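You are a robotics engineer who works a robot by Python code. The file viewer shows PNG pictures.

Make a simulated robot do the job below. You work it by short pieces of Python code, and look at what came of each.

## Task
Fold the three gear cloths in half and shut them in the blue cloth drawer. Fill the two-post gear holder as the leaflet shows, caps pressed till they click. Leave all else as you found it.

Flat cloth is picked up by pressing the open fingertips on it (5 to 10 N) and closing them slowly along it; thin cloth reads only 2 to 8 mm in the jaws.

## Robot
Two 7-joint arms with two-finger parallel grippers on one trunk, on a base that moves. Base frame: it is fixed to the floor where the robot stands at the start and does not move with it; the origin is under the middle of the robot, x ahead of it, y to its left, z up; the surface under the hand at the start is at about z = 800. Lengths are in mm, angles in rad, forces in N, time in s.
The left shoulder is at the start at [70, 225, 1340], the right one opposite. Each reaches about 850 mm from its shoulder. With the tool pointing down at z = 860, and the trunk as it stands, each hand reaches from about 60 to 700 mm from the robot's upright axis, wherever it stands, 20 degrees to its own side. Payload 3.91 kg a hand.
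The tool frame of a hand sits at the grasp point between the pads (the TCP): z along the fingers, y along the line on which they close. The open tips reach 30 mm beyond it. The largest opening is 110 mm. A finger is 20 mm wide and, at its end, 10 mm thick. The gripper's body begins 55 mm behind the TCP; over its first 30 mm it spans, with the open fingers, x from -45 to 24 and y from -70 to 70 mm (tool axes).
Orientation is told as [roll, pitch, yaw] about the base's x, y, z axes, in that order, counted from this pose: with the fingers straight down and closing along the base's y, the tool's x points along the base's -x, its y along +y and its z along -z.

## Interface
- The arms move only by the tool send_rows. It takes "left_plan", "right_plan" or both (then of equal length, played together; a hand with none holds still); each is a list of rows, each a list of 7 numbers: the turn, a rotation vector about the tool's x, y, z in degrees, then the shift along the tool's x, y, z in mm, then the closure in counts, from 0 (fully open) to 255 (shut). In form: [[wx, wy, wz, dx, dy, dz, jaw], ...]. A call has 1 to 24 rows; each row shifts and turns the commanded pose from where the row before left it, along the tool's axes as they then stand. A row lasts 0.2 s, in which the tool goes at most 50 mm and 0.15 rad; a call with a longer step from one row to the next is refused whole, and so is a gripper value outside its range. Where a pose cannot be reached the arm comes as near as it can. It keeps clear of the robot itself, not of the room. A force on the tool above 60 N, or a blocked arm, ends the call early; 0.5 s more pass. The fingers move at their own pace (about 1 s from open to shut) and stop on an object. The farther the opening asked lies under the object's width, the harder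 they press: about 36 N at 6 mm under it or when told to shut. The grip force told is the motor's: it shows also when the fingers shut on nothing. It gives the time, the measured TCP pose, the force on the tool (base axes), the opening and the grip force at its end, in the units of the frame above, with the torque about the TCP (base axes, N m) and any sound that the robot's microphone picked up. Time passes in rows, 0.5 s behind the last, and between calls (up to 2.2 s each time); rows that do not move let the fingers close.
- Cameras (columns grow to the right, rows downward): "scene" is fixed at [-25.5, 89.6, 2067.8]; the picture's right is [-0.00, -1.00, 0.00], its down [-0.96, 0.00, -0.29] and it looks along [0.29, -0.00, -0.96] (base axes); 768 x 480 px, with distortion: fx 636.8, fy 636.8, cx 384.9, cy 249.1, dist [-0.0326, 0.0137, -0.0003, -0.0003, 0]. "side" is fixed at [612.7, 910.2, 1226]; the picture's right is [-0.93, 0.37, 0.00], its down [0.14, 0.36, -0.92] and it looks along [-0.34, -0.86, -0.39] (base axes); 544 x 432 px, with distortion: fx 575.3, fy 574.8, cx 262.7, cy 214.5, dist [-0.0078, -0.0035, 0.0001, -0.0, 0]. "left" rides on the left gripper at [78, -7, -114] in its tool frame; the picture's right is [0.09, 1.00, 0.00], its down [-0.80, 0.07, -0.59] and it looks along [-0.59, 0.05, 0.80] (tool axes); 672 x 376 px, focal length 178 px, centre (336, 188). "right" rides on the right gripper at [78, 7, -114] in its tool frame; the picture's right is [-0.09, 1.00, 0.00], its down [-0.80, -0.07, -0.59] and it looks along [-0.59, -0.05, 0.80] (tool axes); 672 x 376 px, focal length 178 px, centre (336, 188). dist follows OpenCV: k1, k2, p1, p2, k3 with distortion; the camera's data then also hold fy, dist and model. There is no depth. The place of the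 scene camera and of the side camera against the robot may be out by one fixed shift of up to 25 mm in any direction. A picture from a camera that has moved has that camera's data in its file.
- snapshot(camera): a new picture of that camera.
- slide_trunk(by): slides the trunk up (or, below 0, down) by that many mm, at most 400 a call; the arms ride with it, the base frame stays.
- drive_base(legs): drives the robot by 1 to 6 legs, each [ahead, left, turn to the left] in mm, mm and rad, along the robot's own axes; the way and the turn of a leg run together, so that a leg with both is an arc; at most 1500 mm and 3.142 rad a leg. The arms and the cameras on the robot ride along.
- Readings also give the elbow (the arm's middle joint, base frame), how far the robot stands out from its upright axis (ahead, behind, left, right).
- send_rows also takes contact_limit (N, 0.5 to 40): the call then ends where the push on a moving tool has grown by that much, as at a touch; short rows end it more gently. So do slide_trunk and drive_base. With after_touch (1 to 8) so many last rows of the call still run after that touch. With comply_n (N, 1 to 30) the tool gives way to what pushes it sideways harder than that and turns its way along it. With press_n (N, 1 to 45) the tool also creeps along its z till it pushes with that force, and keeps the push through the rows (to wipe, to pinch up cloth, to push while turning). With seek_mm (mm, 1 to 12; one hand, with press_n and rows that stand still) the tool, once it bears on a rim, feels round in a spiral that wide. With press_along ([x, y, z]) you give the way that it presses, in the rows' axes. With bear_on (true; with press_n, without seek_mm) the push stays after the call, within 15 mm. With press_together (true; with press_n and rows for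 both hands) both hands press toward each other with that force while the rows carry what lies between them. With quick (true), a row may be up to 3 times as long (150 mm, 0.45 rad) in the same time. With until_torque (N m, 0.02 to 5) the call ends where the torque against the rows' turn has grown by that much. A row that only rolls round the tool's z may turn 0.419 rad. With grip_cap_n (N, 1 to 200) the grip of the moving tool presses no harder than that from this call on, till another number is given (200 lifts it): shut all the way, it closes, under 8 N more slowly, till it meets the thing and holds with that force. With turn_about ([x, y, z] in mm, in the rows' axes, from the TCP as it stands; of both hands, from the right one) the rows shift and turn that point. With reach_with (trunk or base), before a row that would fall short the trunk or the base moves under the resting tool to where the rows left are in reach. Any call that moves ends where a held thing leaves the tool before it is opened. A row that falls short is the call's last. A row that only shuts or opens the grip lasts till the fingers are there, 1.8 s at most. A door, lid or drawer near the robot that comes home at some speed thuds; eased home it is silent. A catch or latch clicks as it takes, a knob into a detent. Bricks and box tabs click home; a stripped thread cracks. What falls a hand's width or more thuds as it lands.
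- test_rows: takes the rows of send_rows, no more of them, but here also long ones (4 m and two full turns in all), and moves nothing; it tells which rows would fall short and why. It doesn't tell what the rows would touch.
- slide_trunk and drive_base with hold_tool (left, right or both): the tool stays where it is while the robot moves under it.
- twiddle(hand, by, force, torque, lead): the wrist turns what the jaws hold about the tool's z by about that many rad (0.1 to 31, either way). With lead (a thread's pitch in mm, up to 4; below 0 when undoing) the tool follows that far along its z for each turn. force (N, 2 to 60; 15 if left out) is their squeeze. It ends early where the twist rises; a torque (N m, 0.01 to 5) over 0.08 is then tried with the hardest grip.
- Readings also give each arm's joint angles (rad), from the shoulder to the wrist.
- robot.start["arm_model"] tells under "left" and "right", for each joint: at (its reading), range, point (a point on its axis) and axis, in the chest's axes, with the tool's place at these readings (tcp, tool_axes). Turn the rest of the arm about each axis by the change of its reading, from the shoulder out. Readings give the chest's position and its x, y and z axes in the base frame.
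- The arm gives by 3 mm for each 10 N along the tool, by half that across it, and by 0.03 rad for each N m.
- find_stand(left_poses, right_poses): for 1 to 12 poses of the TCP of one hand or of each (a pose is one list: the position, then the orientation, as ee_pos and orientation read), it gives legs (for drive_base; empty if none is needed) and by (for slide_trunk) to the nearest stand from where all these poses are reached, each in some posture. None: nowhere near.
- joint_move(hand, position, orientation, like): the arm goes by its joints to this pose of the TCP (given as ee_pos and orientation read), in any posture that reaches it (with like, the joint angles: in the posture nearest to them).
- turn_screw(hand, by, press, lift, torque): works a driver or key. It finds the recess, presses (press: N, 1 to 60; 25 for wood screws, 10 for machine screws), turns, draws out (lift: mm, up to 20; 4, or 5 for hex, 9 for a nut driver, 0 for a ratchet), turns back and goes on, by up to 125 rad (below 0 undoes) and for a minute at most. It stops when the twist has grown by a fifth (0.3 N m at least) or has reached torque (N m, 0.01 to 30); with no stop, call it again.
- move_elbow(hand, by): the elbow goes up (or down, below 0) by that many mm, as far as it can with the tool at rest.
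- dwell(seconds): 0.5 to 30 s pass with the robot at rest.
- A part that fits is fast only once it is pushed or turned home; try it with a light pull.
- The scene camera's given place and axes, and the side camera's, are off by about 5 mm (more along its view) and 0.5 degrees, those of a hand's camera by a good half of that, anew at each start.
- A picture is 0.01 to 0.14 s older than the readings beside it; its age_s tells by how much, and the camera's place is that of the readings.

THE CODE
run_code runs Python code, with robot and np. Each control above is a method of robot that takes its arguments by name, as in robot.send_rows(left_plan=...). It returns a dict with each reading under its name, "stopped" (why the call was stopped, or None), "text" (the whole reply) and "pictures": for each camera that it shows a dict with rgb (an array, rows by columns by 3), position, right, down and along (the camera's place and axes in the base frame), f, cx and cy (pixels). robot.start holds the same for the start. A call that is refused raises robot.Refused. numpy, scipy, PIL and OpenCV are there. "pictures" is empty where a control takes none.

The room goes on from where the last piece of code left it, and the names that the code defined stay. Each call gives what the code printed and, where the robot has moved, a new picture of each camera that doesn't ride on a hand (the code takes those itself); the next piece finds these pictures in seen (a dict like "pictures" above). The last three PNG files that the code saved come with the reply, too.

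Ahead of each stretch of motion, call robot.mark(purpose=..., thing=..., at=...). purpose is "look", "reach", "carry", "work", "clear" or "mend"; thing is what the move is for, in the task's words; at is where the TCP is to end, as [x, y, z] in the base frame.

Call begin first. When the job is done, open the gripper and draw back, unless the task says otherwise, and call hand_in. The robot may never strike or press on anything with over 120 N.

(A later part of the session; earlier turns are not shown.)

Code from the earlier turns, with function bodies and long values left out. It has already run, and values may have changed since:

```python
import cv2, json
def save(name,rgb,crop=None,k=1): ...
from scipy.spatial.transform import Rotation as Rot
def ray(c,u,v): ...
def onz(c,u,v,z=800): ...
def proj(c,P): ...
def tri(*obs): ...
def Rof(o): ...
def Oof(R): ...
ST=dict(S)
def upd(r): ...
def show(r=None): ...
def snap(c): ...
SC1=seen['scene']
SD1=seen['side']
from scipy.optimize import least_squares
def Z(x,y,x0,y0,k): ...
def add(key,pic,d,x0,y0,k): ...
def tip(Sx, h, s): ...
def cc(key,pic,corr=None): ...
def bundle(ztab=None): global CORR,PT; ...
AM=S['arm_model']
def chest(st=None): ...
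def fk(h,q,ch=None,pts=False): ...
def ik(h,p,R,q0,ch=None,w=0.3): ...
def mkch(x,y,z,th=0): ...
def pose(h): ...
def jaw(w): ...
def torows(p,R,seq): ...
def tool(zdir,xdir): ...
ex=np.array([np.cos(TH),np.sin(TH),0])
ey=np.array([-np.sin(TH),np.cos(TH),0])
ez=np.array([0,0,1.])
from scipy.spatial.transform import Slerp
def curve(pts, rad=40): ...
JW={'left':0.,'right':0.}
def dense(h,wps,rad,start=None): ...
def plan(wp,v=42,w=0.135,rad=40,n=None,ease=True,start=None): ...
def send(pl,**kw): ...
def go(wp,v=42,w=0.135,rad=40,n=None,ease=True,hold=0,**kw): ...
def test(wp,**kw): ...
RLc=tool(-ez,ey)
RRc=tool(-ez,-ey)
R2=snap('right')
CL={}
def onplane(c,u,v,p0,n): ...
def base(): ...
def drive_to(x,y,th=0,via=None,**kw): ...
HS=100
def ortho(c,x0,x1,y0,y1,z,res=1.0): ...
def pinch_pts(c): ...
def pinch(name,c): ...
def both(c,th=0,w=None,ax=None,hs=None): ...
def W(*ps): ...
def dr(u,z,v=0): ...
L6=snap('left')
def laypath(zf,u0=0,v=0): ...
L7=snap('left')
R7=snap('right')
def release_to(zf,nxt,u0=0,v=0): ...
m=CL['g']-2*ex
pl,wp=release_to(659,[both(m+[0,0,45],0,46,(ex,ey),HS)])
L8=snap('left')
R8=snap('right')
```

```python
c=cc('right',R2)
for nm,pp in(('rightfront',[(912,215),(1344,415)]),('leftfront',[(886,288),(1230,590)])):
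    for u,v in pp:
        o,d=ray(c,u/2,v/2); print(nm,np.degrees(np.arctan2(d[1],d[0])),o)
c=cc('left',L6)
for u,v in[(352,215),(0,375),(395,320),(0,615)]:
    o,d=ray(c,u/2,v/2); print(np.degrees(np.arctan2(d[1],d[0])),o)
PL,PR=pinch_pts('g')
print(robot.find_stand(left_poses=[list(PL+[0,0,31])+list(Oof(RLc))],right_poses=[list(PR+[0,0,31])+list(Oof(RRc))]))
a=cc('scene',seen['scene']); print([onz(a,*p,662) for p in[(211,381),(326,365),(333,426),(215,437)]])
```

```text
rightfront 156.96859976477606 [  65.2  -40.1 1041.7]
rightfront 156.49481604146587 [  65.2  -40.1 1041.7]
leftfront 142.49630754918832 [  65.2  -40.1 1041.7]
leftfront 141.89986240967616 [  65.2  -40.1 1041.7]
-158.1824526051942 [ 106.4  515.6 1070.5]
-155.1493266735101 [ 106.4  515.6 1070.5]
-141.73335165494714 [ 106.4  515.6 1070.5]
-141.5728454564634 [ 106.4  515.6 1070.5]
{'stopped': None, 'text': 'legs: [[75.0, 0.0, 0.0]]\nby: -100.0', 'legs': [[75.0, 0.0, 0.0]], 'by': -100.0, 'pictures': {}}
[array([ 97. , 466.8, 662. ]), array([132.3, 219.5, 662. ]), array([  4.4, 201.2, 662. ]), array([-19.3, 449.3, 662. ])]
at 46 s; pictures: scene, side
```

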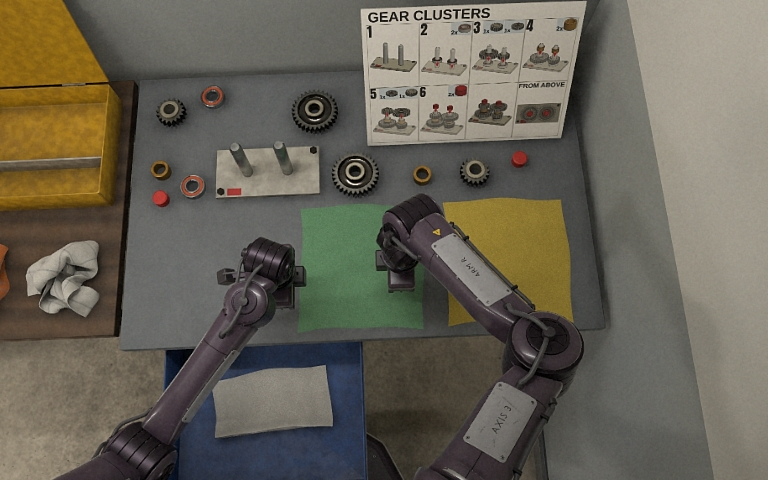

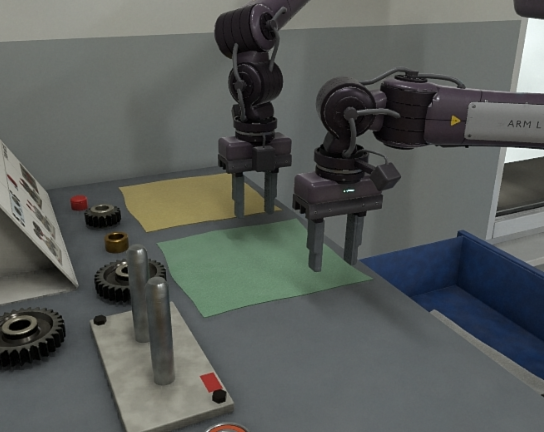

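```python
robot.mark(purpose='reach',thing='green gear cloth',at=(PL+[0,0,33.5]).tolist())
drive_to(-197,238); show()
wp={'left':[(PL+[0,0,48],RLc,46),(PL+[0,0,33.5],RLc,46)],'right':[(PR+[0,0,48],RRc,46),(PR+[0,0,33.5],RRc,46)]}
def ok(wp,**kw):
    pl,_=plan(wp,**kw); t=robot.test_rows(**{k:v[:24] for k,v in pl.items()})['text']
    if 'every row' not in t: print('TEST',t); return False
    return True
if ok(wp,v=16):
    r=go(wp,v=16); show()
```

```text
t 47.7 stopped None base [-199.5, 236.1, -0.003] chest [-191.3, 231.6, 1338.5]
left [280.8, 225.1, 876.3] [0.031, 0.003, -1.534] F [-0.4, -0.4, 1.5] w 45.3 g 0.1 q [0.25, -0.122, -0.574, 1.386, 0.218, -1.634, -1.164] el [-38.0, 412.0, 1056.0]
right [313.1, 10.6, 874.5] [-0.019, -0.004, 1.602] F [-0.2, 0.7, -0.3] w 43.1 g 0.0 q [1.157, 0.672, -1.585, 1.333, -1.204, -0.258, 0.581] el [98.0, -162.0, 1239.0]
TEST left hand would fall short: row 2, 3, 4 (row 2: the arm would meet the robot's body; short by 8.0 mm and 0.0 rad; another posture of the arm reaches the last pose; with reach_with the robot looks for a place from which the rows are in reach)
at 48 s; pictures: scene, side
```

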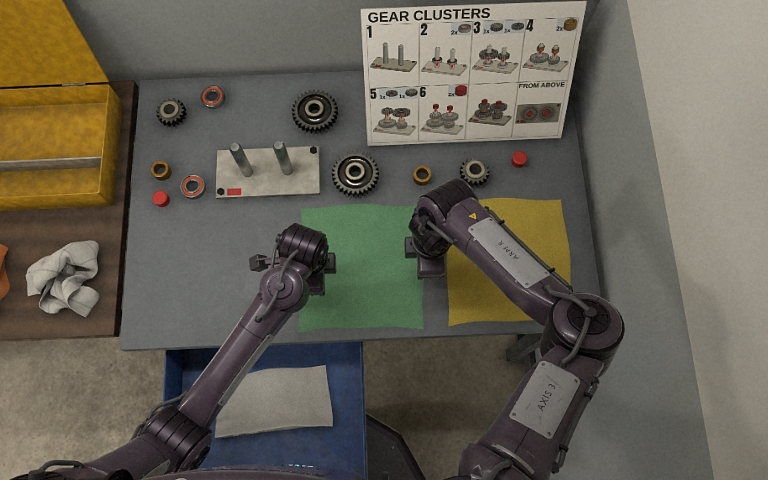

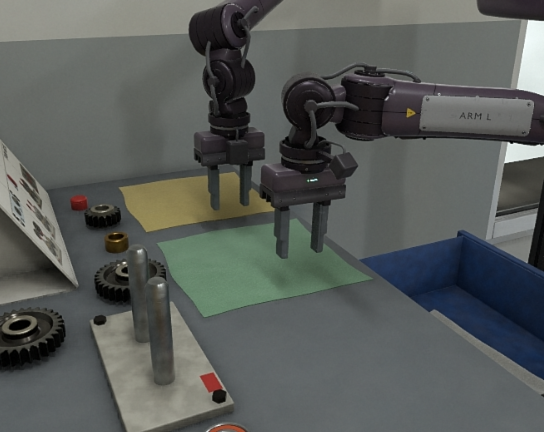

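```python
r=upd(robot.move_elbow(hand='left',by=70)); show()
if ok(wp,v=16):
    r=go(wp,v=16); show()
    e=max(np.abs(pose('left')[0]-PL-[0,0,33.5]).max(),np.abs(pose('right')[0]-PR-[0,0,33.5]).max()); print(e)
    if e<2.5:
        r=pinch('green gear cloth','g'); show()
L9=snap('left'); R9=snap('right'); save('b.png',L9['rgb'],k=2); save('c.png',R9['rgb'],k=2)
```

```text
t 48.2 stopped None base [-199.7, 236.2, -0.003] chest [-192.2, 233.1, 1338.5]
left [280.5, 225.7, 876.6] [0.031, 0.002, -1.532] F [-0.1, 0.3, 2.1] w 45.3 g 0.0 q [0.251, -0.124, -0.574, 1.382, 0.218, -1.632, -1.164] el [-38.0, 412.0, 1056.0]
right [312.9, 11.7, 875.0] [-0.019, -0.002, 1.602] F [1.6, -0.5, -0.3] w 43.1 g 0.1 q [1.159, 0.672, -1.585, 1.332, -1.204, -0.257, 0.579] el [98.0, -161.0, 1239.0]
TEST left hand would fall short: row 2, 3, 4 (row 2: the arm would meet the robot's body; short by 9.0 mm and 0.0 rad; another posture of the arm reaches the last pose; with reach_with the robot looks for a place from which the rows are in reach)
at 48 s; pictures: scene, side, b.png, c.png
```

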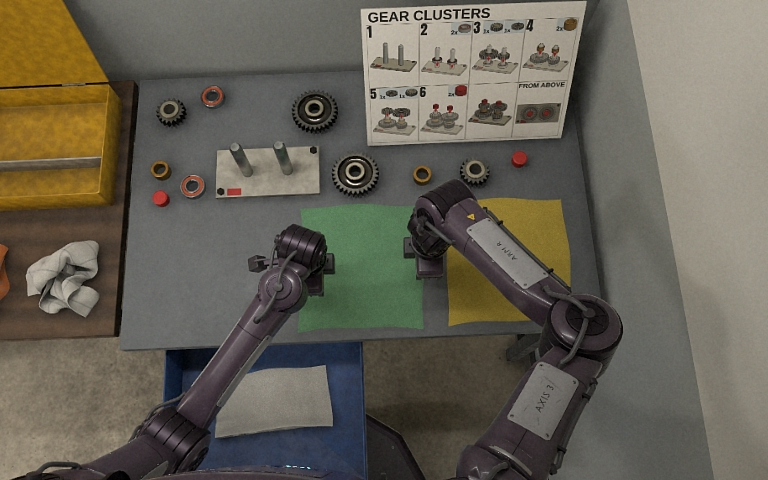

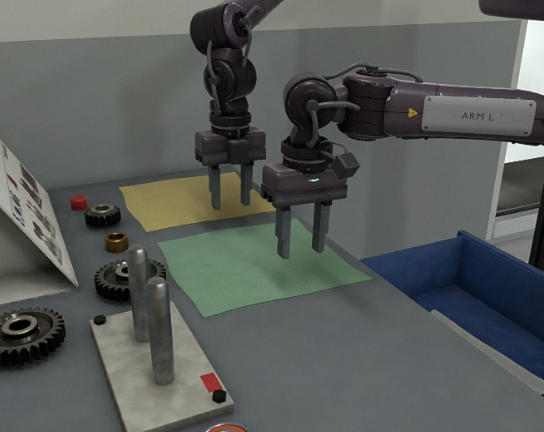

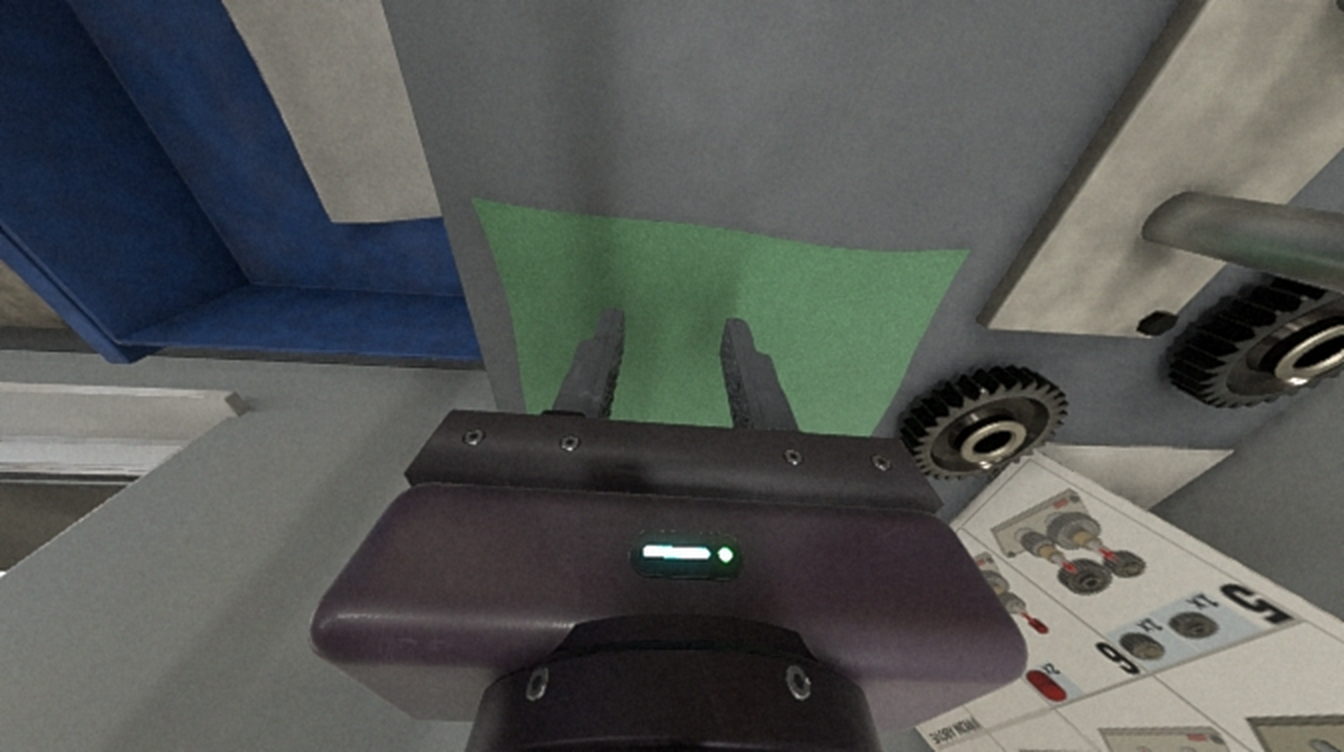

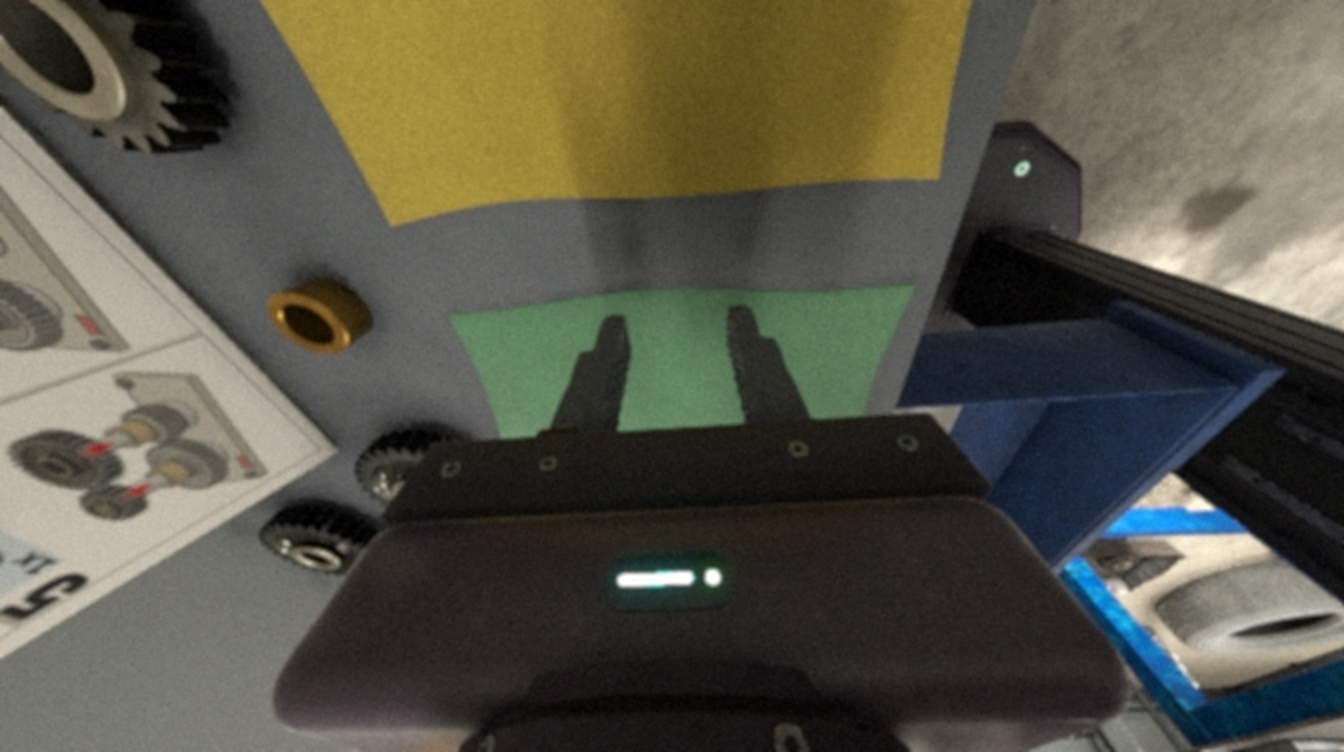

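```python
print(r['text'][-200:])
def jpath(h,q1,q0=None):
    q0=np.array(ST[h+'_joint angles'] if q0 is None else q0); out=[]
    for t in np.linspace(0,1,7):
        p,R,P=fk(h,q0+(q1-q0)*t,pts=True); out.append((p+30*R[:,2]).round(0).tolist())
    return out
for q0 in([0.6,0.0,-1.0,1.0,0.6,-1.0,-1.5],[0.9,0.1,-1.4,1.0,0.9,-0.7,-1.8]):
    q,e=ik('left',PL+[0,0,60],RLc,np.array(q0)); print(q.round(2).tolist(),e,fk('left',q,pts=True)[2][3],jpath('left',q))
    q2,e=ik('left',PL+[0,0,30],RLc,q); print('  ',q2.round(2).tolist(),e)
```

```text
, heading: [-199.7, 236.2, -0.003]
stands out: [570.0, 260.0, 280.0, 470.0]
chest position: [-192.2, 233.1, 1338.5]
chest axes: [[1.0, -0.0017, -0.0044], [0.0017, 1.0, 0.0017], [0.0043, -0.0017, 1.0]]
[0.37, -0.22, -0.5, 1.14, 0.6, -1.56, -1.6] 0.00042730007680607607 [  -5.7  382.7 1073.6] [[279.0, 225.0, 847.0], [286.0, 227.0, 845.0], [293.0, 229.0, 842.0], [299.0, 232.0, 839.0], [305.0, 235.0, 836.0], [309.0, 238.0, 834.0], [313.0, 241.0, 831.0]]
   [0.36, -0.25, -0.44, 1.05, 0.56, -1.46, -1.59] 0.00012428174819973463
[0.39, -0.26, -0.5, 1.08, 0.84, -1.54, -1.82] 0.0020505073810116654 [   0.   370.4 1080. ] [[279.0, 225.0, 847.0], [288.0, 226.0, 844.0], [296.0, 228.0, 841.0], [302.0, 231.0, 839.0], [308.0, 234.0, 836.0], [311.0, 237.0, 833.0], [313.0, 241.0, 831.0]]
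   [0.38, -0.3, -0.41, 0.99, 0.76, -1.42, -1.8] 0.00016347471070789026
at 48 s; pictures: none, as the robot has not moved
```

```python
def ikfix(h,p,R,q0,j,val,ch=None):
    rg=np.array(AM[h]['range']); q0=np.clip(q0,rg[:,0]+1e-3,rg[:,1]-1e-3)
    def f(q):
        a,B=fk(h,q,ch); return np.r_[a-p,200*Rot.from_matrix(B@R.T).as_rotvec(),100*(q[j]-val),0.05*(q-q0)]
    s=least_squares(f,q0,bounds=(rg[:,0],rg[:,1]),max_nfev=80); return s.x,np.linalg.norm(s.fun[:7])
q=np.array(ST['left_joint angles'])
for v in np.arange(-0.4,-2.4,-0.2):
    q,e=ikfix('left',PL+[0,0,45],RLc,q,2,v); print(q.round(2).tolist(),round(e,1),fk('left',q,pts=True)[2][3])
```

```text
[0.36, -0.15, -0.4, 1.15, -0.21, -1.53, -0.9] 0.0 [  -5.1  403.3 1069. ]
[0.37, -0.22, -0.51, 1.1, 0.61, -1.52, -1.59] 10.6 [  -6.3  381.2 1073.8]
[0.37, -0.2, -0.58, 1.11, 0.67, -1.54, -1.59] 26.7 [  -4.5  385.  1073.5]
[0.38, -0.19, -0.66, 1.11, 0.74, -1.55, -1.61] 42.8 [  -2.   388.6 1073.7]
[0.4, -0.17, -0.73, 1.11, 0.83, -1.58, -1.64] 58.7 [   1.5  392.  1074.6]
[0.43, -0.16, -0.82, 1.11, 0.97, -1.62, -1.7] 74.5 [   7.5  394.7 1076.9]
[0.57, -0.13, -1.05, 1.02, 1.47, -1.87, -2.06] 87.3 [  41.2  400.4 1095.6]
[0.6, -0.1, -1.14, 1.04, 1.47, -1.93, -2.01] 100.3 [  47.6  407.9 1098.5]
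[0.63, -0.08, -1.22, 1.06, 1.47, -1.97, -1.95] 113.7 [  54.   414.1 1102. ]
[0.65, -0.06, -1.31, 1.07, 1.47, -2.01, -1.89] 127.5 [  59.3  418.9 1105.3]
at 48 s; pictures: none, as the robot has not moved
```

```python
q=np.array(ST['left_joint angles'])
for v in np.arange(0.2,-1.5,-0.2):
    q,e=ikfix('left',PL+[0,0,45],RLc,q,4,v); print(q.round(2).tolist(),round(e,1),fk('left',q,pts=True)[2][3])
print()
rng=np.random.default_rng(0); rg=np.array(AM['left']['range']); sols=[]
for i in range(40):
    q,e=ik('left',PL+[0,0,45],RLc,rg[:,0]+rng.random(7)*(rg[:,1]-rg[:,0]),w=0.05)
    if e<0.5: sols.append(q)
for q in sorted(sols,key=lambda q:q[2]): print(q.round(2).tolist(),fk('left',q,pts=True)[2][3])
```

```text
[0.34, -0.18, -0.45, 1.15, 0.2, -1.53, -1.26] 0.0 [ -10.2  393.4 1068.9]
[0.35, -0.17, -0.42, 1.16, 0.0, -1.54, -1.08] 0.0 [  -9.   398.8 1068.2]
[0.36, -0.15, -0.4, 1.15, -0.2, -1.53, -0.91] 0.0 [  -5.5  403.  1068.9]
[0.38, -0.14, -0.38, 1.13, -0.4, -1.53, -0.73] 0.0 [   0.6  406.6 1071. ]
[0.41, -0.13, -0.37, 1.09, -0.6, -1.51, -0.55] 0.0 [   9.6  410.1 1074.8]
[0.46, -0.12, -0.37, 1.04, -0.8, -1.48, -0.35] 0.0 [  22.   414.2 1080.8]
[0.53, -0.1, -0.41, 0.97, -1.0, -1.42, -0.14] 0.0 [  39.2  420.  1090.5]
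[0.64, -0.05, -0.56, 0.88, -1.2, -1.26, 0.13] 0.0 [  65.8  430.7 1109. ]
[0.85, 0.02, -0.98, 0.81, -1.34, -0.86, 0.49] 7.6 [ 107.2  446.4 1149.5]

[1.45, -0.08, -2.34, 1.03, -0.84, 0.25, 1.29] [ 167.9  416.4 1288.6]
[1.14, 0.05, -1.64, 0.87, -1.21, -0.27, 0.83] [ 145.9  449.9 1210.7]
[1.12, 0.05, -1.61, 0.87, -1.22, -0.3, 0.81] [ 144.2  450.5 1207.1]
[1.08, 0.05, -1.52, 0.85, -1.25, -0.38, 0.76] [ 139.6  451.6 1198. ]
[1.06, 0.05, -1.47, 0.84, -1.26, -0.42, 0.73] [ 137.1  451.9 1193.4]
[1.05, 0.05, -1.45, 0.84, -1.26, -0.44, 0.72] [ 135.8  452.  1191.2]
[0.96, 0.05, -1.25, 0.82, -1.3, -0.61, 0.62] [ 124.1  451.6 1172.2]
[0.78, 0.01, -0.84, 0.82, -1.3, -0.99, 0.39] [  95.3  443.3 1135.9]
[0.77, 0.0, -0.82, 0.82, -1.3, -1.01, 0.37] [  93.   442.4 1133.5]
[0.7, -0.03, -0.66, 0.85, -1.26, -1.16, 0.24] [  77.8  435.9 1119. ]
[0.35, -0.19, -0.45, 1.15, 0.23, -1.53, -1.28] [ -10.2  392.6 1069.1]
[0.53, -0.09, -0.42, 0.96, -1.02, -1.41, -0.11] [  41.3  420.8 1091.8]
[0.42, -0.13, -0.37, 1.08, -0.65, -1.5, -0.5] [  12.6  411.1 1076.2]
at 48 s; pictures: none, as the robot has not moved
```

```python
robot.mark(purpose='reach',thing='green gear cloth',at=(PL+[0,0,33.5]).tolist())
drive_to(-200,176,hold_tool='both'); show()
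if ok(wp,v=16):
    r=go(wp,v=16); show()
    e=max(np.abs(pose('left')[0]-PL-[0,0,33.5]).max(),np.abs(pose('right')[0]-PR-[0,0,33.5]).max()); print(e)
    if e<2.5:
        r=pinch('green gear cloth','g'); show()
L10=snap('left'); R10=snap('right'); save('b.png',L10['rgb'],k=2); save('c.png',R10['rgb'],k=2)
```

```text
t 49.9 stopped None base [-199.4, 180.1, 0.002] chest [-192.7, 174.8, 1338.5]
left [280.3, 227.8, 877.0] [0.033, 0.002, -1.532] F [0.6, -0.9, 0.7] w 45.3 g 0.1 q [0.176, -0.052, -0.456, 1.503, 0.169, -1.653, -1.243] el [-57.0, 377.0, 1047.0]
right [312.1, 13.6, 874.8] [-0.019, -0.004, 1.602] F [-0.8, -2.7, -0.5] w 43.1 g 0.1 q [1.15, 0.536, -1.573, 1.299, -1.237, -0.3, 0.679] el [116.0, -184.0, 1229.0]
>> left joints allow a turn about the tool's z of: [4.363, -0.524] | right joints allow a turn about the tool's z of: [5.061, -4.189]
t 52.2 stopped None base [-199.4, 180.5, 0.002] chest [-192.2, 176.7, 1338.5]
left [314.1, 240.7, 834.7] [0.002, -0.002, -1.541] F [0.5, 0.9, 1.3] w 45.3 g 0.0 q [0.276, -0.108, -0.353, 1.244, 0.12, -1.534, -1.292] el [-29.0, 363.0, 1058.0]
right [319.9, 40.4, 834.6] [-0.002, 0.003, 1.604] F [0.0, 0.2, 0.8] w 46.2 g 0.0 q [1.103, 0.391, -1.604, 1.096, -1.173, -0.29, 0.62] el [126.0, -144.0, 1210.0]
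0.6585869986894295
>> left joints allow a turn about the tool's z of: [4.363, -0.349] | right joints allow a turn about the tool's z of: [5.061, -4.189]
t 58.6 stopped None base [-199.4, 180.5, 0.002] chest [-194.9, 177.1, 1338.6]
left [314.6, 240.3, 831.6] [0.0, 0.002, -1.538] F [-1.2, 0.0, 6.7] w 2.4 g 35.4 q [0.29, -0.113, -0.351, 1.215, 0.117, -1.524, -1.285] el [-25.0, 362.0, 1059.0]
right [320.1, 40.6, 831.7] [0.0, 0.0, 1.604] F [-1.5, 0.0, 8.1] w 2.2 g 36.1 q [1.098, 0.38, -1.602, 1.068, -1.166, -0.279, 0.604] el [126.0, -141.0, 1208.0]
at 59 s; pictures: scene, side, b.png, c.png
```

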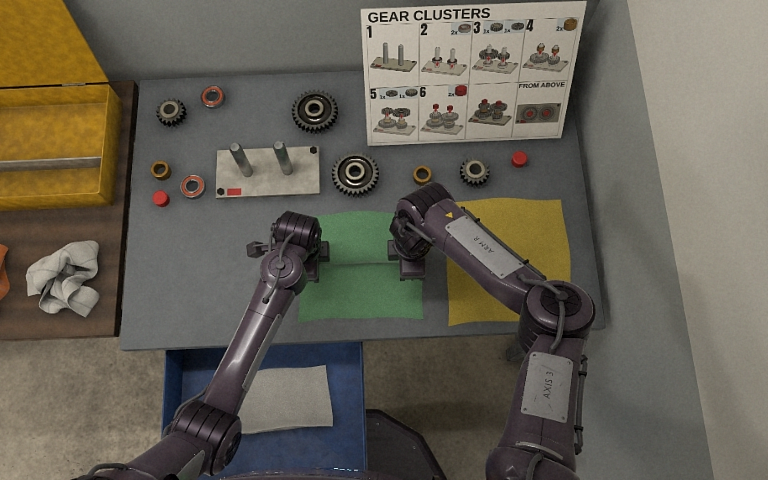

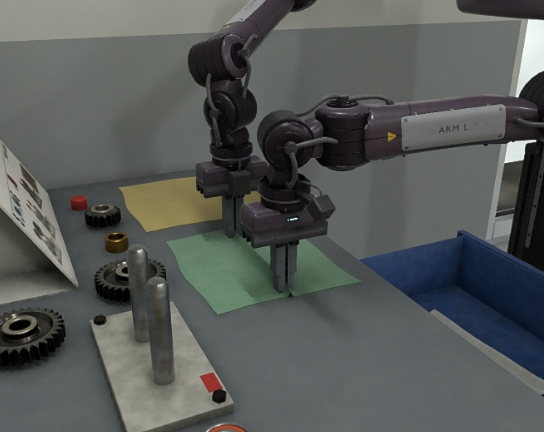

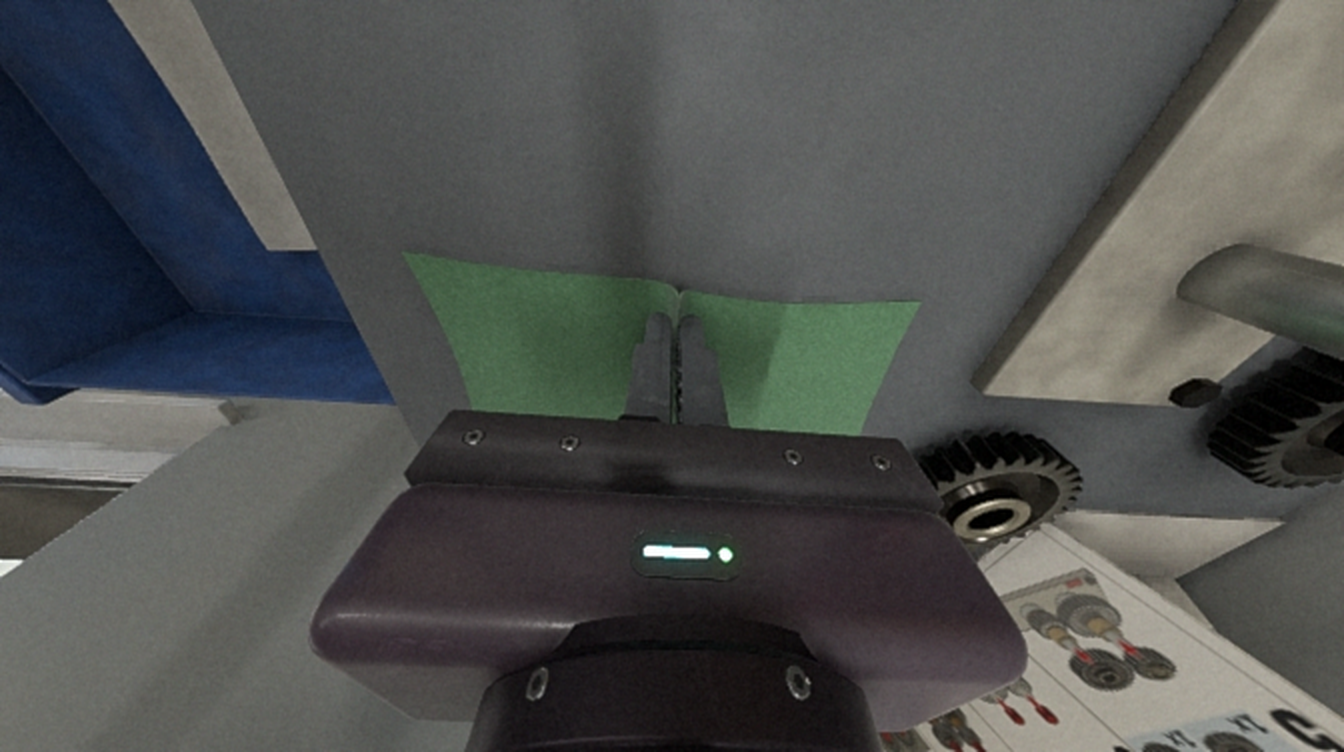

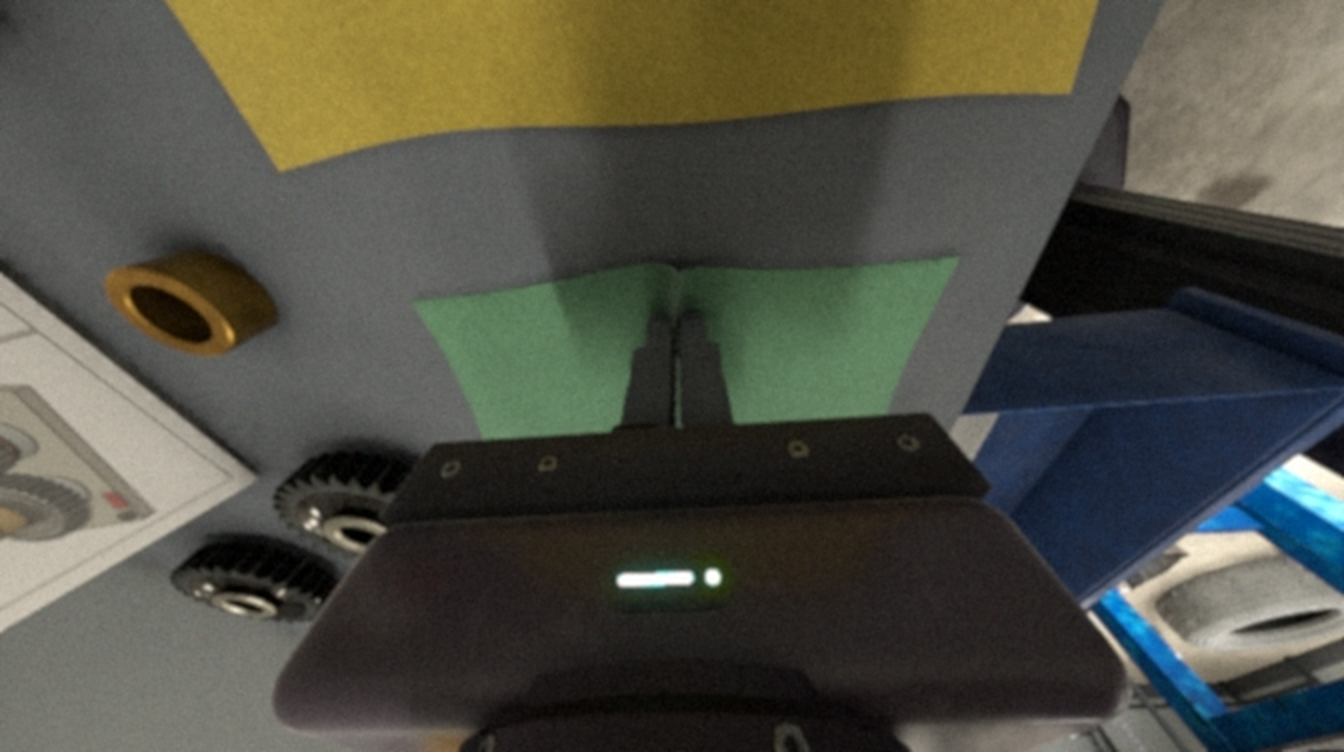

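```python
m=CL['g']-2*ex
wpA=W(both(m+[0,0,137],ax=(ex,ey)),both(dr(-38,930),2))
wpB=W(*laypath(666))
full={h:wpA[h]+wpB[h] for h in wpA}
good=ok(full,v=40,rad=30); print(good)
def chain(parts):
    # several planned stretches joined into one list of rows
    st={h:pose(h) for h in parts[0][0]}; out={}; keep=dict(JW)
    for wp_,kw in parts:
        pl,sq=plan(wp_,start=st,**kw)
        for h in wp_:
            out.setdefault(h+'_plan',[]).extend(pl[h+'_plan']); st[h]=sq[h][-1][:2]; JW[h]=sq[h][-1][2]
    JW.update(keep); return out
if good:
    robot.mark(purpose='work',thing='green gear cloth',at=wpA['left'][-1][0].tolist())
    r=go(wpA,v=26,rad=45)
    if not r['stopped'] and ok(wpB,v=17,rad=20):
        robot.mark(purpose='carry',thing='green gear cloth',at=wpB['left'][-1][0].tolist())
        r=go(wpB,v=17,rad=20)
    show()
    L11=snap('left'); R11=snap('right'); save('b.png',L11['rgb'],k=2); save('c.png',R11['rgb'],k=2)
```

```text
True
>> left joints allow a turn about the tool's z of: [1.222, -1.047] | right joints allow a turn about the tool's z of: [1.222, -3.665]
>> left joints allow a turn about the tool's z of: [3.316, 0.0] | right joints allow a turn about the tool's z of: [4.363, -0.698]
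t 68.5 stopped None base [-199.4, 180.5, 0.002] chest [-196.4, 178.9, 1339.1]
left [-4.5, 427.1, 701.4] [0.353, -0.005, -1.524] F [2.9, 0.2, 0.0] w 2.2 g 36.2 q [-0.82, -0.129, 0.173, 1.719, -0.113, -0.539, -1.651] el [-332.0, 367.0, 1122.0]
right [6.1, 229.4, 702.1] [-0.353, 0.0, 1.62] F [1.8, -0.2, -2.1] w 2.2 g 36.0 q [0.731, -0.084, -2.257, 1.311, -0.656, -1.012, 1.271] el [61.0, -7.0, 1109.0]
at 68 s; pictures: scene, side, b.png, c.png
```

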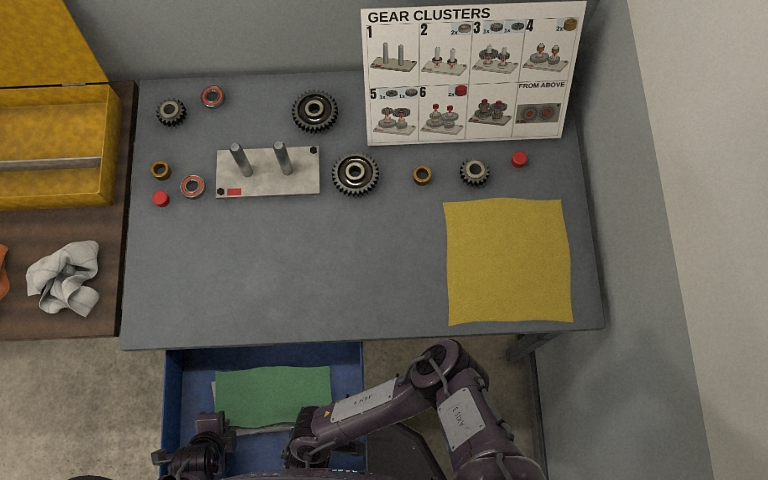

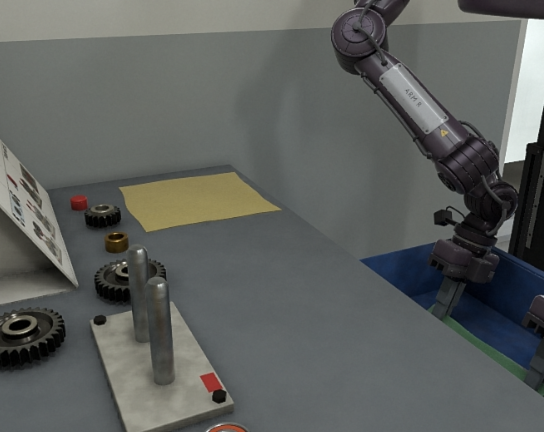

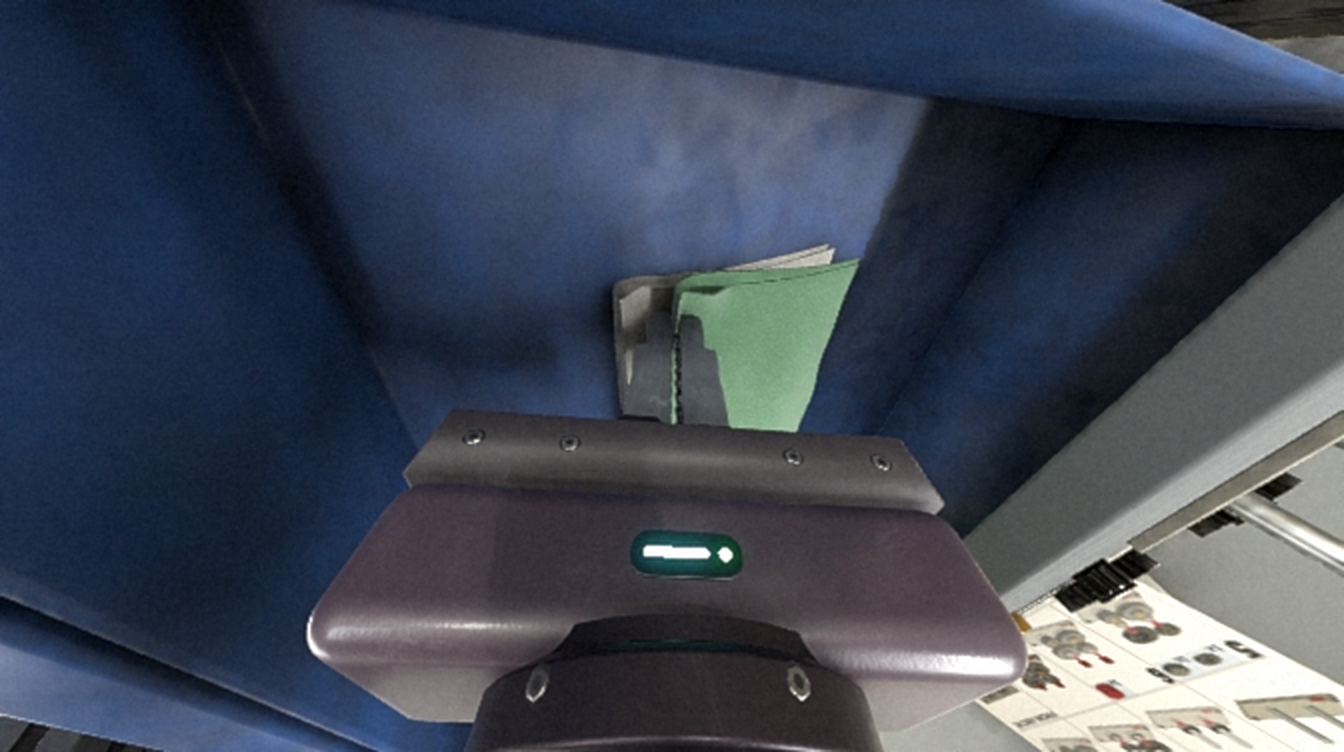

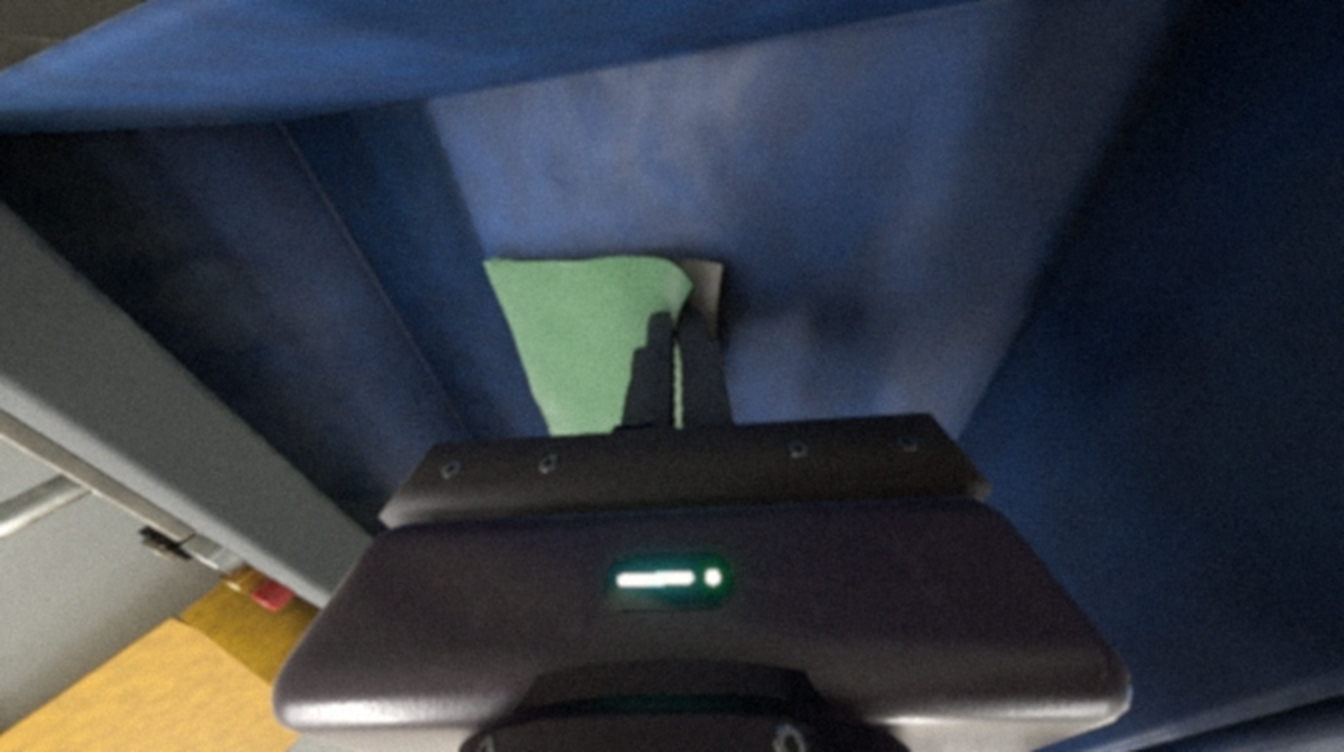

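```python
a=cc('scene',SC1); b=cc('side',SD1)
def plane2(c,p,q):
    o,d1=ray(c,*p); _,d2=ray(c,*q); n=np.cross(d1,d2); return o,n/np.linalg.norm(n)
g=cv2.GaussianBlur(SC1['rgb'].astype(float).mean(2),(0,0),1)
pp=[(600+np.argmax(np.diff(g[v,600:760]))+1,v+.5) for v in(60,200,400)]; print(pp)
g=cv2.GaussianBlur(SD1['rgb'].astype(float).mean(2),(0,0),1)
qq=[(u+.5,np.argmin(np.diff(g[5:60,u]))+6) for u in(30,300)]; print(qq)
o,n=plane2(b,*qq)
print([onplane(a,*p,o,n) for p in pp])
PL,PR=pinch_pts('y')
for (x,y,ps,z) in[(-170,60,-0.4,1339),(-170,80,-0.4,1339),(-170,60,-0.3,1339),(-170,40,-0.25,1339),(-180,80,-0.4,1280),(-190,100,-0.45,1260),(-150,60,-0.3,1339)]:
    ch=mkch(x+6,y,z,ps)
    ql,el=ikfix('left',PL+[0,0,30],RLc,np.array([0.29,-0.11,-0.35,1.2,0.1,-1.5,-1.3]),4,0.0,ch)
    qr,er=ikfix('right',PR+[0,0,30],RRc,np.array([0.4,0,-0.3,1.0,-0.3,-1.5,-0.8]),4,-0.3,ch)
    qo,eo=ikfix('right',PR+[0,0,30],RRc,np.array([1.1,0.38,-1.6,1.07,-1.17,-0.28,0.6]),2,-1.6,ch)
    C=ch[1][:2,:2]; mast=[np.array([x,y])+C@np.array([-50,s*75]) for s in(1,-1)]
    print((x,y,ps,z),'L',ql.round(2).tolist(),round(el),'R',qr.round(2).tolist(),round(er),fk('right',qr,ch,True)[2][3],'out',round(eo),fk('right',qo,ch,True)[2][3],'mast',mast[0])
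```

```text
[(np.int64(638), 60.5), (np.int64(664), 200.5), (np.int64(700), 400.5)]
[(30.5, np.int64(40)), (300.5, np.int64(29))]
[array([ 605.5, -346.2, 1099.3]), array([ 346. , -358.4, 1098.8]), array([  30.9, -373.6, 1098.2])]
(-170, 60, -0.4, 1339) L [0.25, -0.08, -0.3, 1.27, 0.0, -1.53, -0.82] 0 R [0.59, -0.08, -0.22, 0.81, -0.3, -1.39, -1.48] 0 [ -12.1 -217.9 1101.7] out 0 [  75.2 -233.5 1213.5] mast [-186.8  148.6]
(-170, 80, -0.4, 1339) L [0.29, -0.11, -0.33, 1.21, 0.0, -1.52, -0.79] 0 R [0.61, -0.07, -0.19, 0.78, -0.3, -1.38, -1.51] 0 [  -9.6 -205.5 1105.2] out 1 [  77.  -207.5 1214.7] mast [-186.8  168.6]
(-170, 60, -0.3, 1339) L [0.32, -0.14, -0.39, 1.16, 0.0, -1.51, -0.83] 0 R [0.48, -0.02, -0.12, 0.97, -0.3, -1.45, -1.49] 0 [ -15.5 -214.  1082.7] out 0 [  76.2 -297.3 1212.3] mast [-195.6  146.4]
(-170, 40, -0.25, 1339) L [0.31, -0.14, -0.4, 1.17, 0.0, -1.51, -0.86] 0 R [0.42, -0.01, -0.1, 1.06, -0.3, -1.48, -1.46] 0 [ -18.3 -225.  1073.5] out 0 [  82.5 -327.7 1212.1] mast [-199.9  125. ]
(-180, 80, -0.4, 1280) L [0.31, -0.11, -0.32, 1.35, 0.0, -1.68, -0.81] 0 R [0.6, -0.09, -0.14, 0.94, -0.3, -1.56, -1.53] 0 [ -17.8 -198.9 1046.3] out 0 [  62.6 -261.2 1183.8] mast [-196.8  168.6]
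(-190, 100, -0.45, 1260) L [0.35, -0.11, -0.28, 1.35, 0.0, -1.72, -0.79] 0 R [0.72, -0.12, -0.15, 0.82, -0.3, -1.55, -1.56] 0 [ -15.8 -189.3 1049.9] out 5 [  58.6 -196.1 1176.4] mast [-202.4  189.3]
(-150, 60, -0.3, 1339) L [0.26, -0.12, -0.42, 1.23, 0.0, -1.52, -0.8] 0 R [0.4, -0.02, -0.1, 1.09, -0.3, -1.49, -1.5] 0 [ -16.9 -209.6 1070.6] out 0 [  81.1 -323.5 1211.6] mast [-175.6  146.4]
at 68 s; pictures: none, as the robot has not moved
```

```python
def rel(p,R,bfrom,bto):
    Rz=Rot.from_euler('z',bto[2]-bfrom[2]).as_matrix()
    return Rz@(np.array(p)-[bfrom[0],bfrom[1],0])+[bto[0],bto[1],0],Rz@R
S2=np.array([-170,60,-0.4])
tl=rel(PL+[-10,15,85],RLc,S2,base()); tr=rel(PR+[-25,15,85],RLc,S2,base()); print(tl[0],tr[0])
a1=both(dr(-158,666+38),20,16); a2=both(dr(-135,850),10,30)
pm=(a2[1][0]+tr[0])/2; Rmid=tool(-ez,Rot.from_euler('z',0.2).apply(ex))
wp={'left':[a1[0],a2[0],((a2[0][0]+tl[0])/2+[0,15,0],Slerp([0,1],Rot.from_matrix([a2[0][1],tl[1]]))(0.5).as_matrix(),38),(*tl,46)],
    'right':[a1[1],a2[1],(pm+[0,-10,0],Rmid,38),(*tr,46)]}
JW['left']=JW['right']=jaw(15)
pl,_=plan(wp,v=40,w=0.148,rad=50); print(len(pl['left_plan']))
pl2,_=plan(wp,v=80,w=0.3,rad=50); print(robot.test_rows(**pl2)['text'])
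```

```text
[290.  275.8 886. ] [360.3  88.4 886. ]
31
every row is in reach
at 68 s; pictures: scene, side
```

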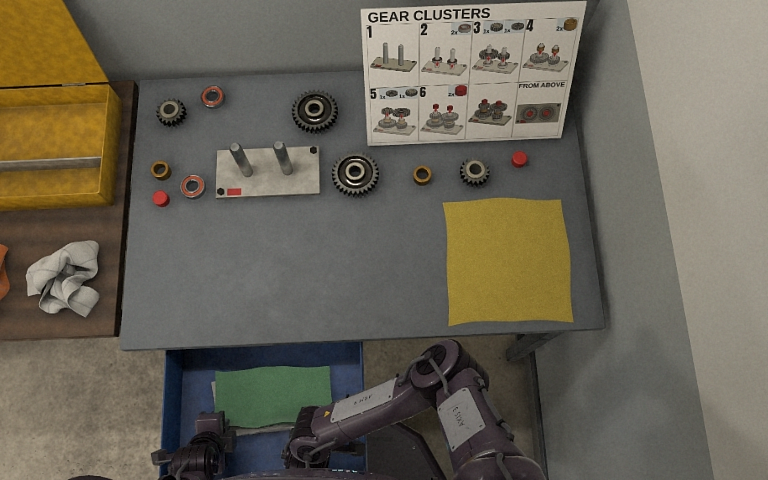

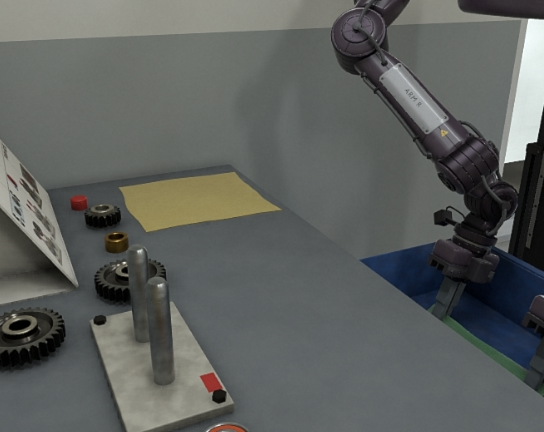

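```python
pl,_=plan(wp,v=36,w=0.24,rad=50); print(len(pl['left_plan']))
pl={k:[[0,0,0,0,0,0,jaw(15)]]+v for k,v in pl.items()}
robot.mark(purpose='reach',thing='yellow gear cloth',at=tl[0].tolist())
r=send(pl,quick=True); show()
if not r['stopped']:
    r=upd(robot.move_elbow(hand='right',by=-140)); show()
```

```text
22
>> left joints allow a turn about the tool's z of: [2.618, -0.524] | right joints allow a turn about the tool's z of: [6.283, -0.698]
t 75.0 stopped None base [-199.4, 180.5, 0.002] chest [-192.2, 177.4, 1338.6]
left [290.7, 276.5, 885.7] [0.004, 0.002, -1.142] F [0.5, 0.0, 1.0] w 46.2 g 0.1 q [0.182, -0.031, -0.349, 1.529, 0.199, -1.709, -0.988] el [-55.0, 386.0, 1047.0]
right [360.0, 88.9, 885.4] [-0.002, 0.003, -1.138] F [0.1, -1.5, -0.2] w 46.2 g 0.0 q [1.518, 0.119, -2.253, 1.065, -0.923, 0.265, -2.52] el [170.0, -68.0, 1311.0]
t 76.5 stopped None base [-199.4, 180.5, 0.002] chest [-192.3, 177.1, 1338.1]
left [290.6, 276.2, 885.8] [0.004, 0.002, -1.142] F [1.2, 0.1, 0.9] w 46.2 g 0.1 q [0.182, -0.031, -0.349, 1.531, 0.199, -1.71, -0.988] el [-55.0, 386.0, 1047.0]
right [359.7, 88.7, 884.8] [-0.002, 0.003, -1.138] F [0.5, -0.6, -1.1] w 46.2 g 0.0 q [1.157, 0.213, -1.454, 0.89, -1.323, -0.325, -2.965] el [145.0, -92.0, 1221.0]
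at 77 s; pictures: scene, side
```

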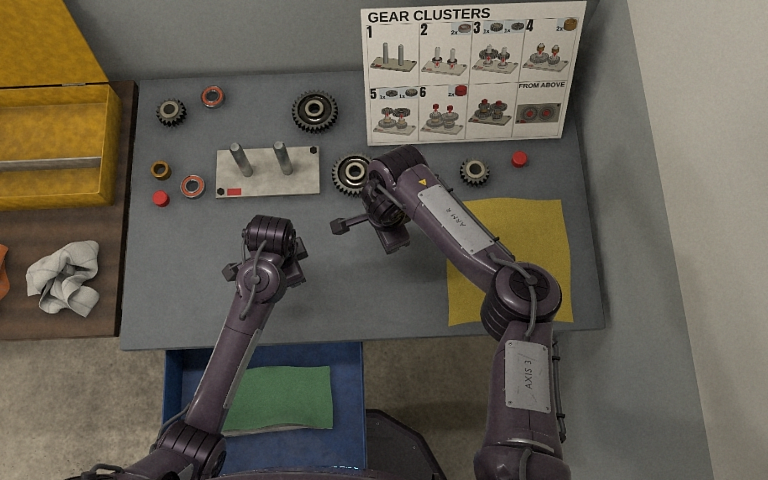

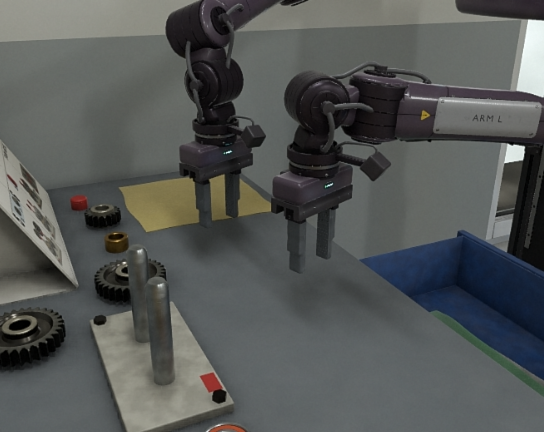

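```python
def wally(x): return -375+0.0475*x
qr0=np.array(ST['right_joint angles']); ql0=np.array(ST['left_joint angles'])
for (x,y,ps,z) in[(-170,60,-0.4,1339),(-185,70,-0.4,1300),(-200,110,-0.45,1240),(-205,130,-0.5,1200),(-190,130,-0.45,1240),(-200,140,-0.45,1190),(-205,150,-0.5,1160)]:
    ch=mkch(x+6,y,z,ps); s=str((x,y,ps,z))
    for dz in(30,75,167):
        ql,el=ikfix('left',PL+[0,0,dz],RLc,ql0,4,0.0,ch); s+=' |L q1 %.2f q2 %.2f e%d'%(ql[0],ql[1],el)
        for q3 in(-1.6,-2.2):
            qo,eo=ikfix('right',PR+[0,0,dz],RLc,qr0,2,q3,ch); E=fk('right',qo,ch,True)[2][3]; s+=' R gap %d q4 %.2f q7 %.2f e%d'%(E[1]-wally(E[0]),qo[3],qo[6],eo)
        s+='\n      '
    print(s,np.array([x,y])+ch[1][:2,:2]@[-50,75])
```

```text
(-170, 60, -0.4, 1339) |L q1 0.25 q2 -0.08 e0 R gap 83 q4 0.62 q7 -3.00 e17 R gap 116 q4 0.51 q7 -2.80 e0
       |L q1 0.24 q2 -0.08 e0 R gap 70 q4 0.70 q7 -3.00 e7 R gap 83 q4 0.77 q7 -2.70 e0
       |L q1 0.29 q2 -0.09 e0 R gap 45 q4 0.88 q7 -2.90 e0 R gap 56 q4 1.05 q7 -2.59 e0
       [-186.8  148.6]
(-185, 70, -0.4, 1300) |L q1 0.30 q2 -0.10 e0 R gap 88 q4 0.63 q7 -3.00 e16 R gap 121 q4 0.54 q7 -2.81 e0
       |L q1 0.31 q2 -0.10 e0 R gap 79 q4 0.68 q7 -3.00 e7 R gap 94 q4 0.76 q7 -2.72 e0
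       |L q1 0.38 q2 -0.12 e0 R gap 63 q4 0.80 q7 -2.94 e0 R gap 73 q4 0.99 q7 -2.64 e0
       [-201.8  158.6]
(-200, 110, -0.45, 1240) |L q1 0.41 q2 -0.12 e0 R gap 115 q4 0.64 q7 -3.00 e27 R gap 178 q4 0.30 q7 -3.00 e3
       |L q1 0.43 q2 -0.13 e0 R gap 109 q4 0.68 q7 -3.00 e20 R gap 158 q4 0.47 q7 -2.95 e0
       |L q1 0.50 q2 -0.15 e17 R gap 103 q4 0.72 q7 -3.00 e15 R gap 137 q4 0.69 q7 -2.89 e0
       [-212.4  199.3]
(-205, 130, -0.5, 1200) |L q1 0.45 q2 -0.12 e0 R gap 133 q4 0.63 q7 -3.00 e34 R gap 187 q4 0.35 q7 -3.00 e11
       |L q1 0.49 q2 -0.13 e0 R gap 128 q4 0.66 q7 -3.00 e30 R gap 180 q4 0.42 q7 -3.00 e8
       |L q1 0.55 q2 -0.15 e35 R gap 125 q4 0.71 q7 -3.00 e27 R gap 173 q4 0.54 q7 -3.00 e8
       [-212.9  219.8]
(-190, 130, -0.45, 1240) |L q1 0.42 q2 -0.15 e0 R gap 120 q4 0.69 q7 -3.00 e27 R gap 177 q4 0.38 q7 -3.00 e1
       |L q1 0.45 q2 -0.16 e0 R gap 113 q4 0.73 q7 -3.00 e21 R gap 154 q4 0.58 q7 -2.93 e0
       |L q1 0.52 q2 -0.18 e15 R gap 106 q4 0.78 q7 -3.00 e15 R gap 139 q4 0.75 q7 -2.90 e0
       [-202.4  219.3]
(-200, 140, -0.45, 1190) |L q1 0.50 q2 -0.17 e0 R gap 125 q4 0.71 q7 -3.00 e28 R gap 178 q4 0.44 q7 -3.00 e3
       |L q1 0.54 q2 -0.18 e0 R gap 121 q4 0.73 q7 -3.00 e24 R gap 170 q4 0.52 q7 -3.00 e1
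       |L q1 0.61 q2 -0.20 e34 R gap 115 q4 0.79 q7 -3.00 e25 R gap 164 q4 0.63 q7 -3.00 e3
       [-212.4  229.3]
(-205, 150, -0.5, 1160) |L q1 0.53 q2 -0.16 e0 R gap 140 q4 0.68 q7 -3.00 e36 R gap 190 q4 0.43 q7 -3.00 e12
       |L q1 0.58 q2 -0.17 e4 R gap 137 q4 0.70 q7 -3.00 e33 R gap 185 q4 0.50 q7 -3.00 e11
       |L q1 0.64 q2 -0.18 e48 R gap 135 q4 0.75 q7 -3.00 e35 R gap 182 q4 0.60 q7 -3.00 e15
       [-212.9  239.8]
at 77 s; pictures: none, as the robot has not moved
```

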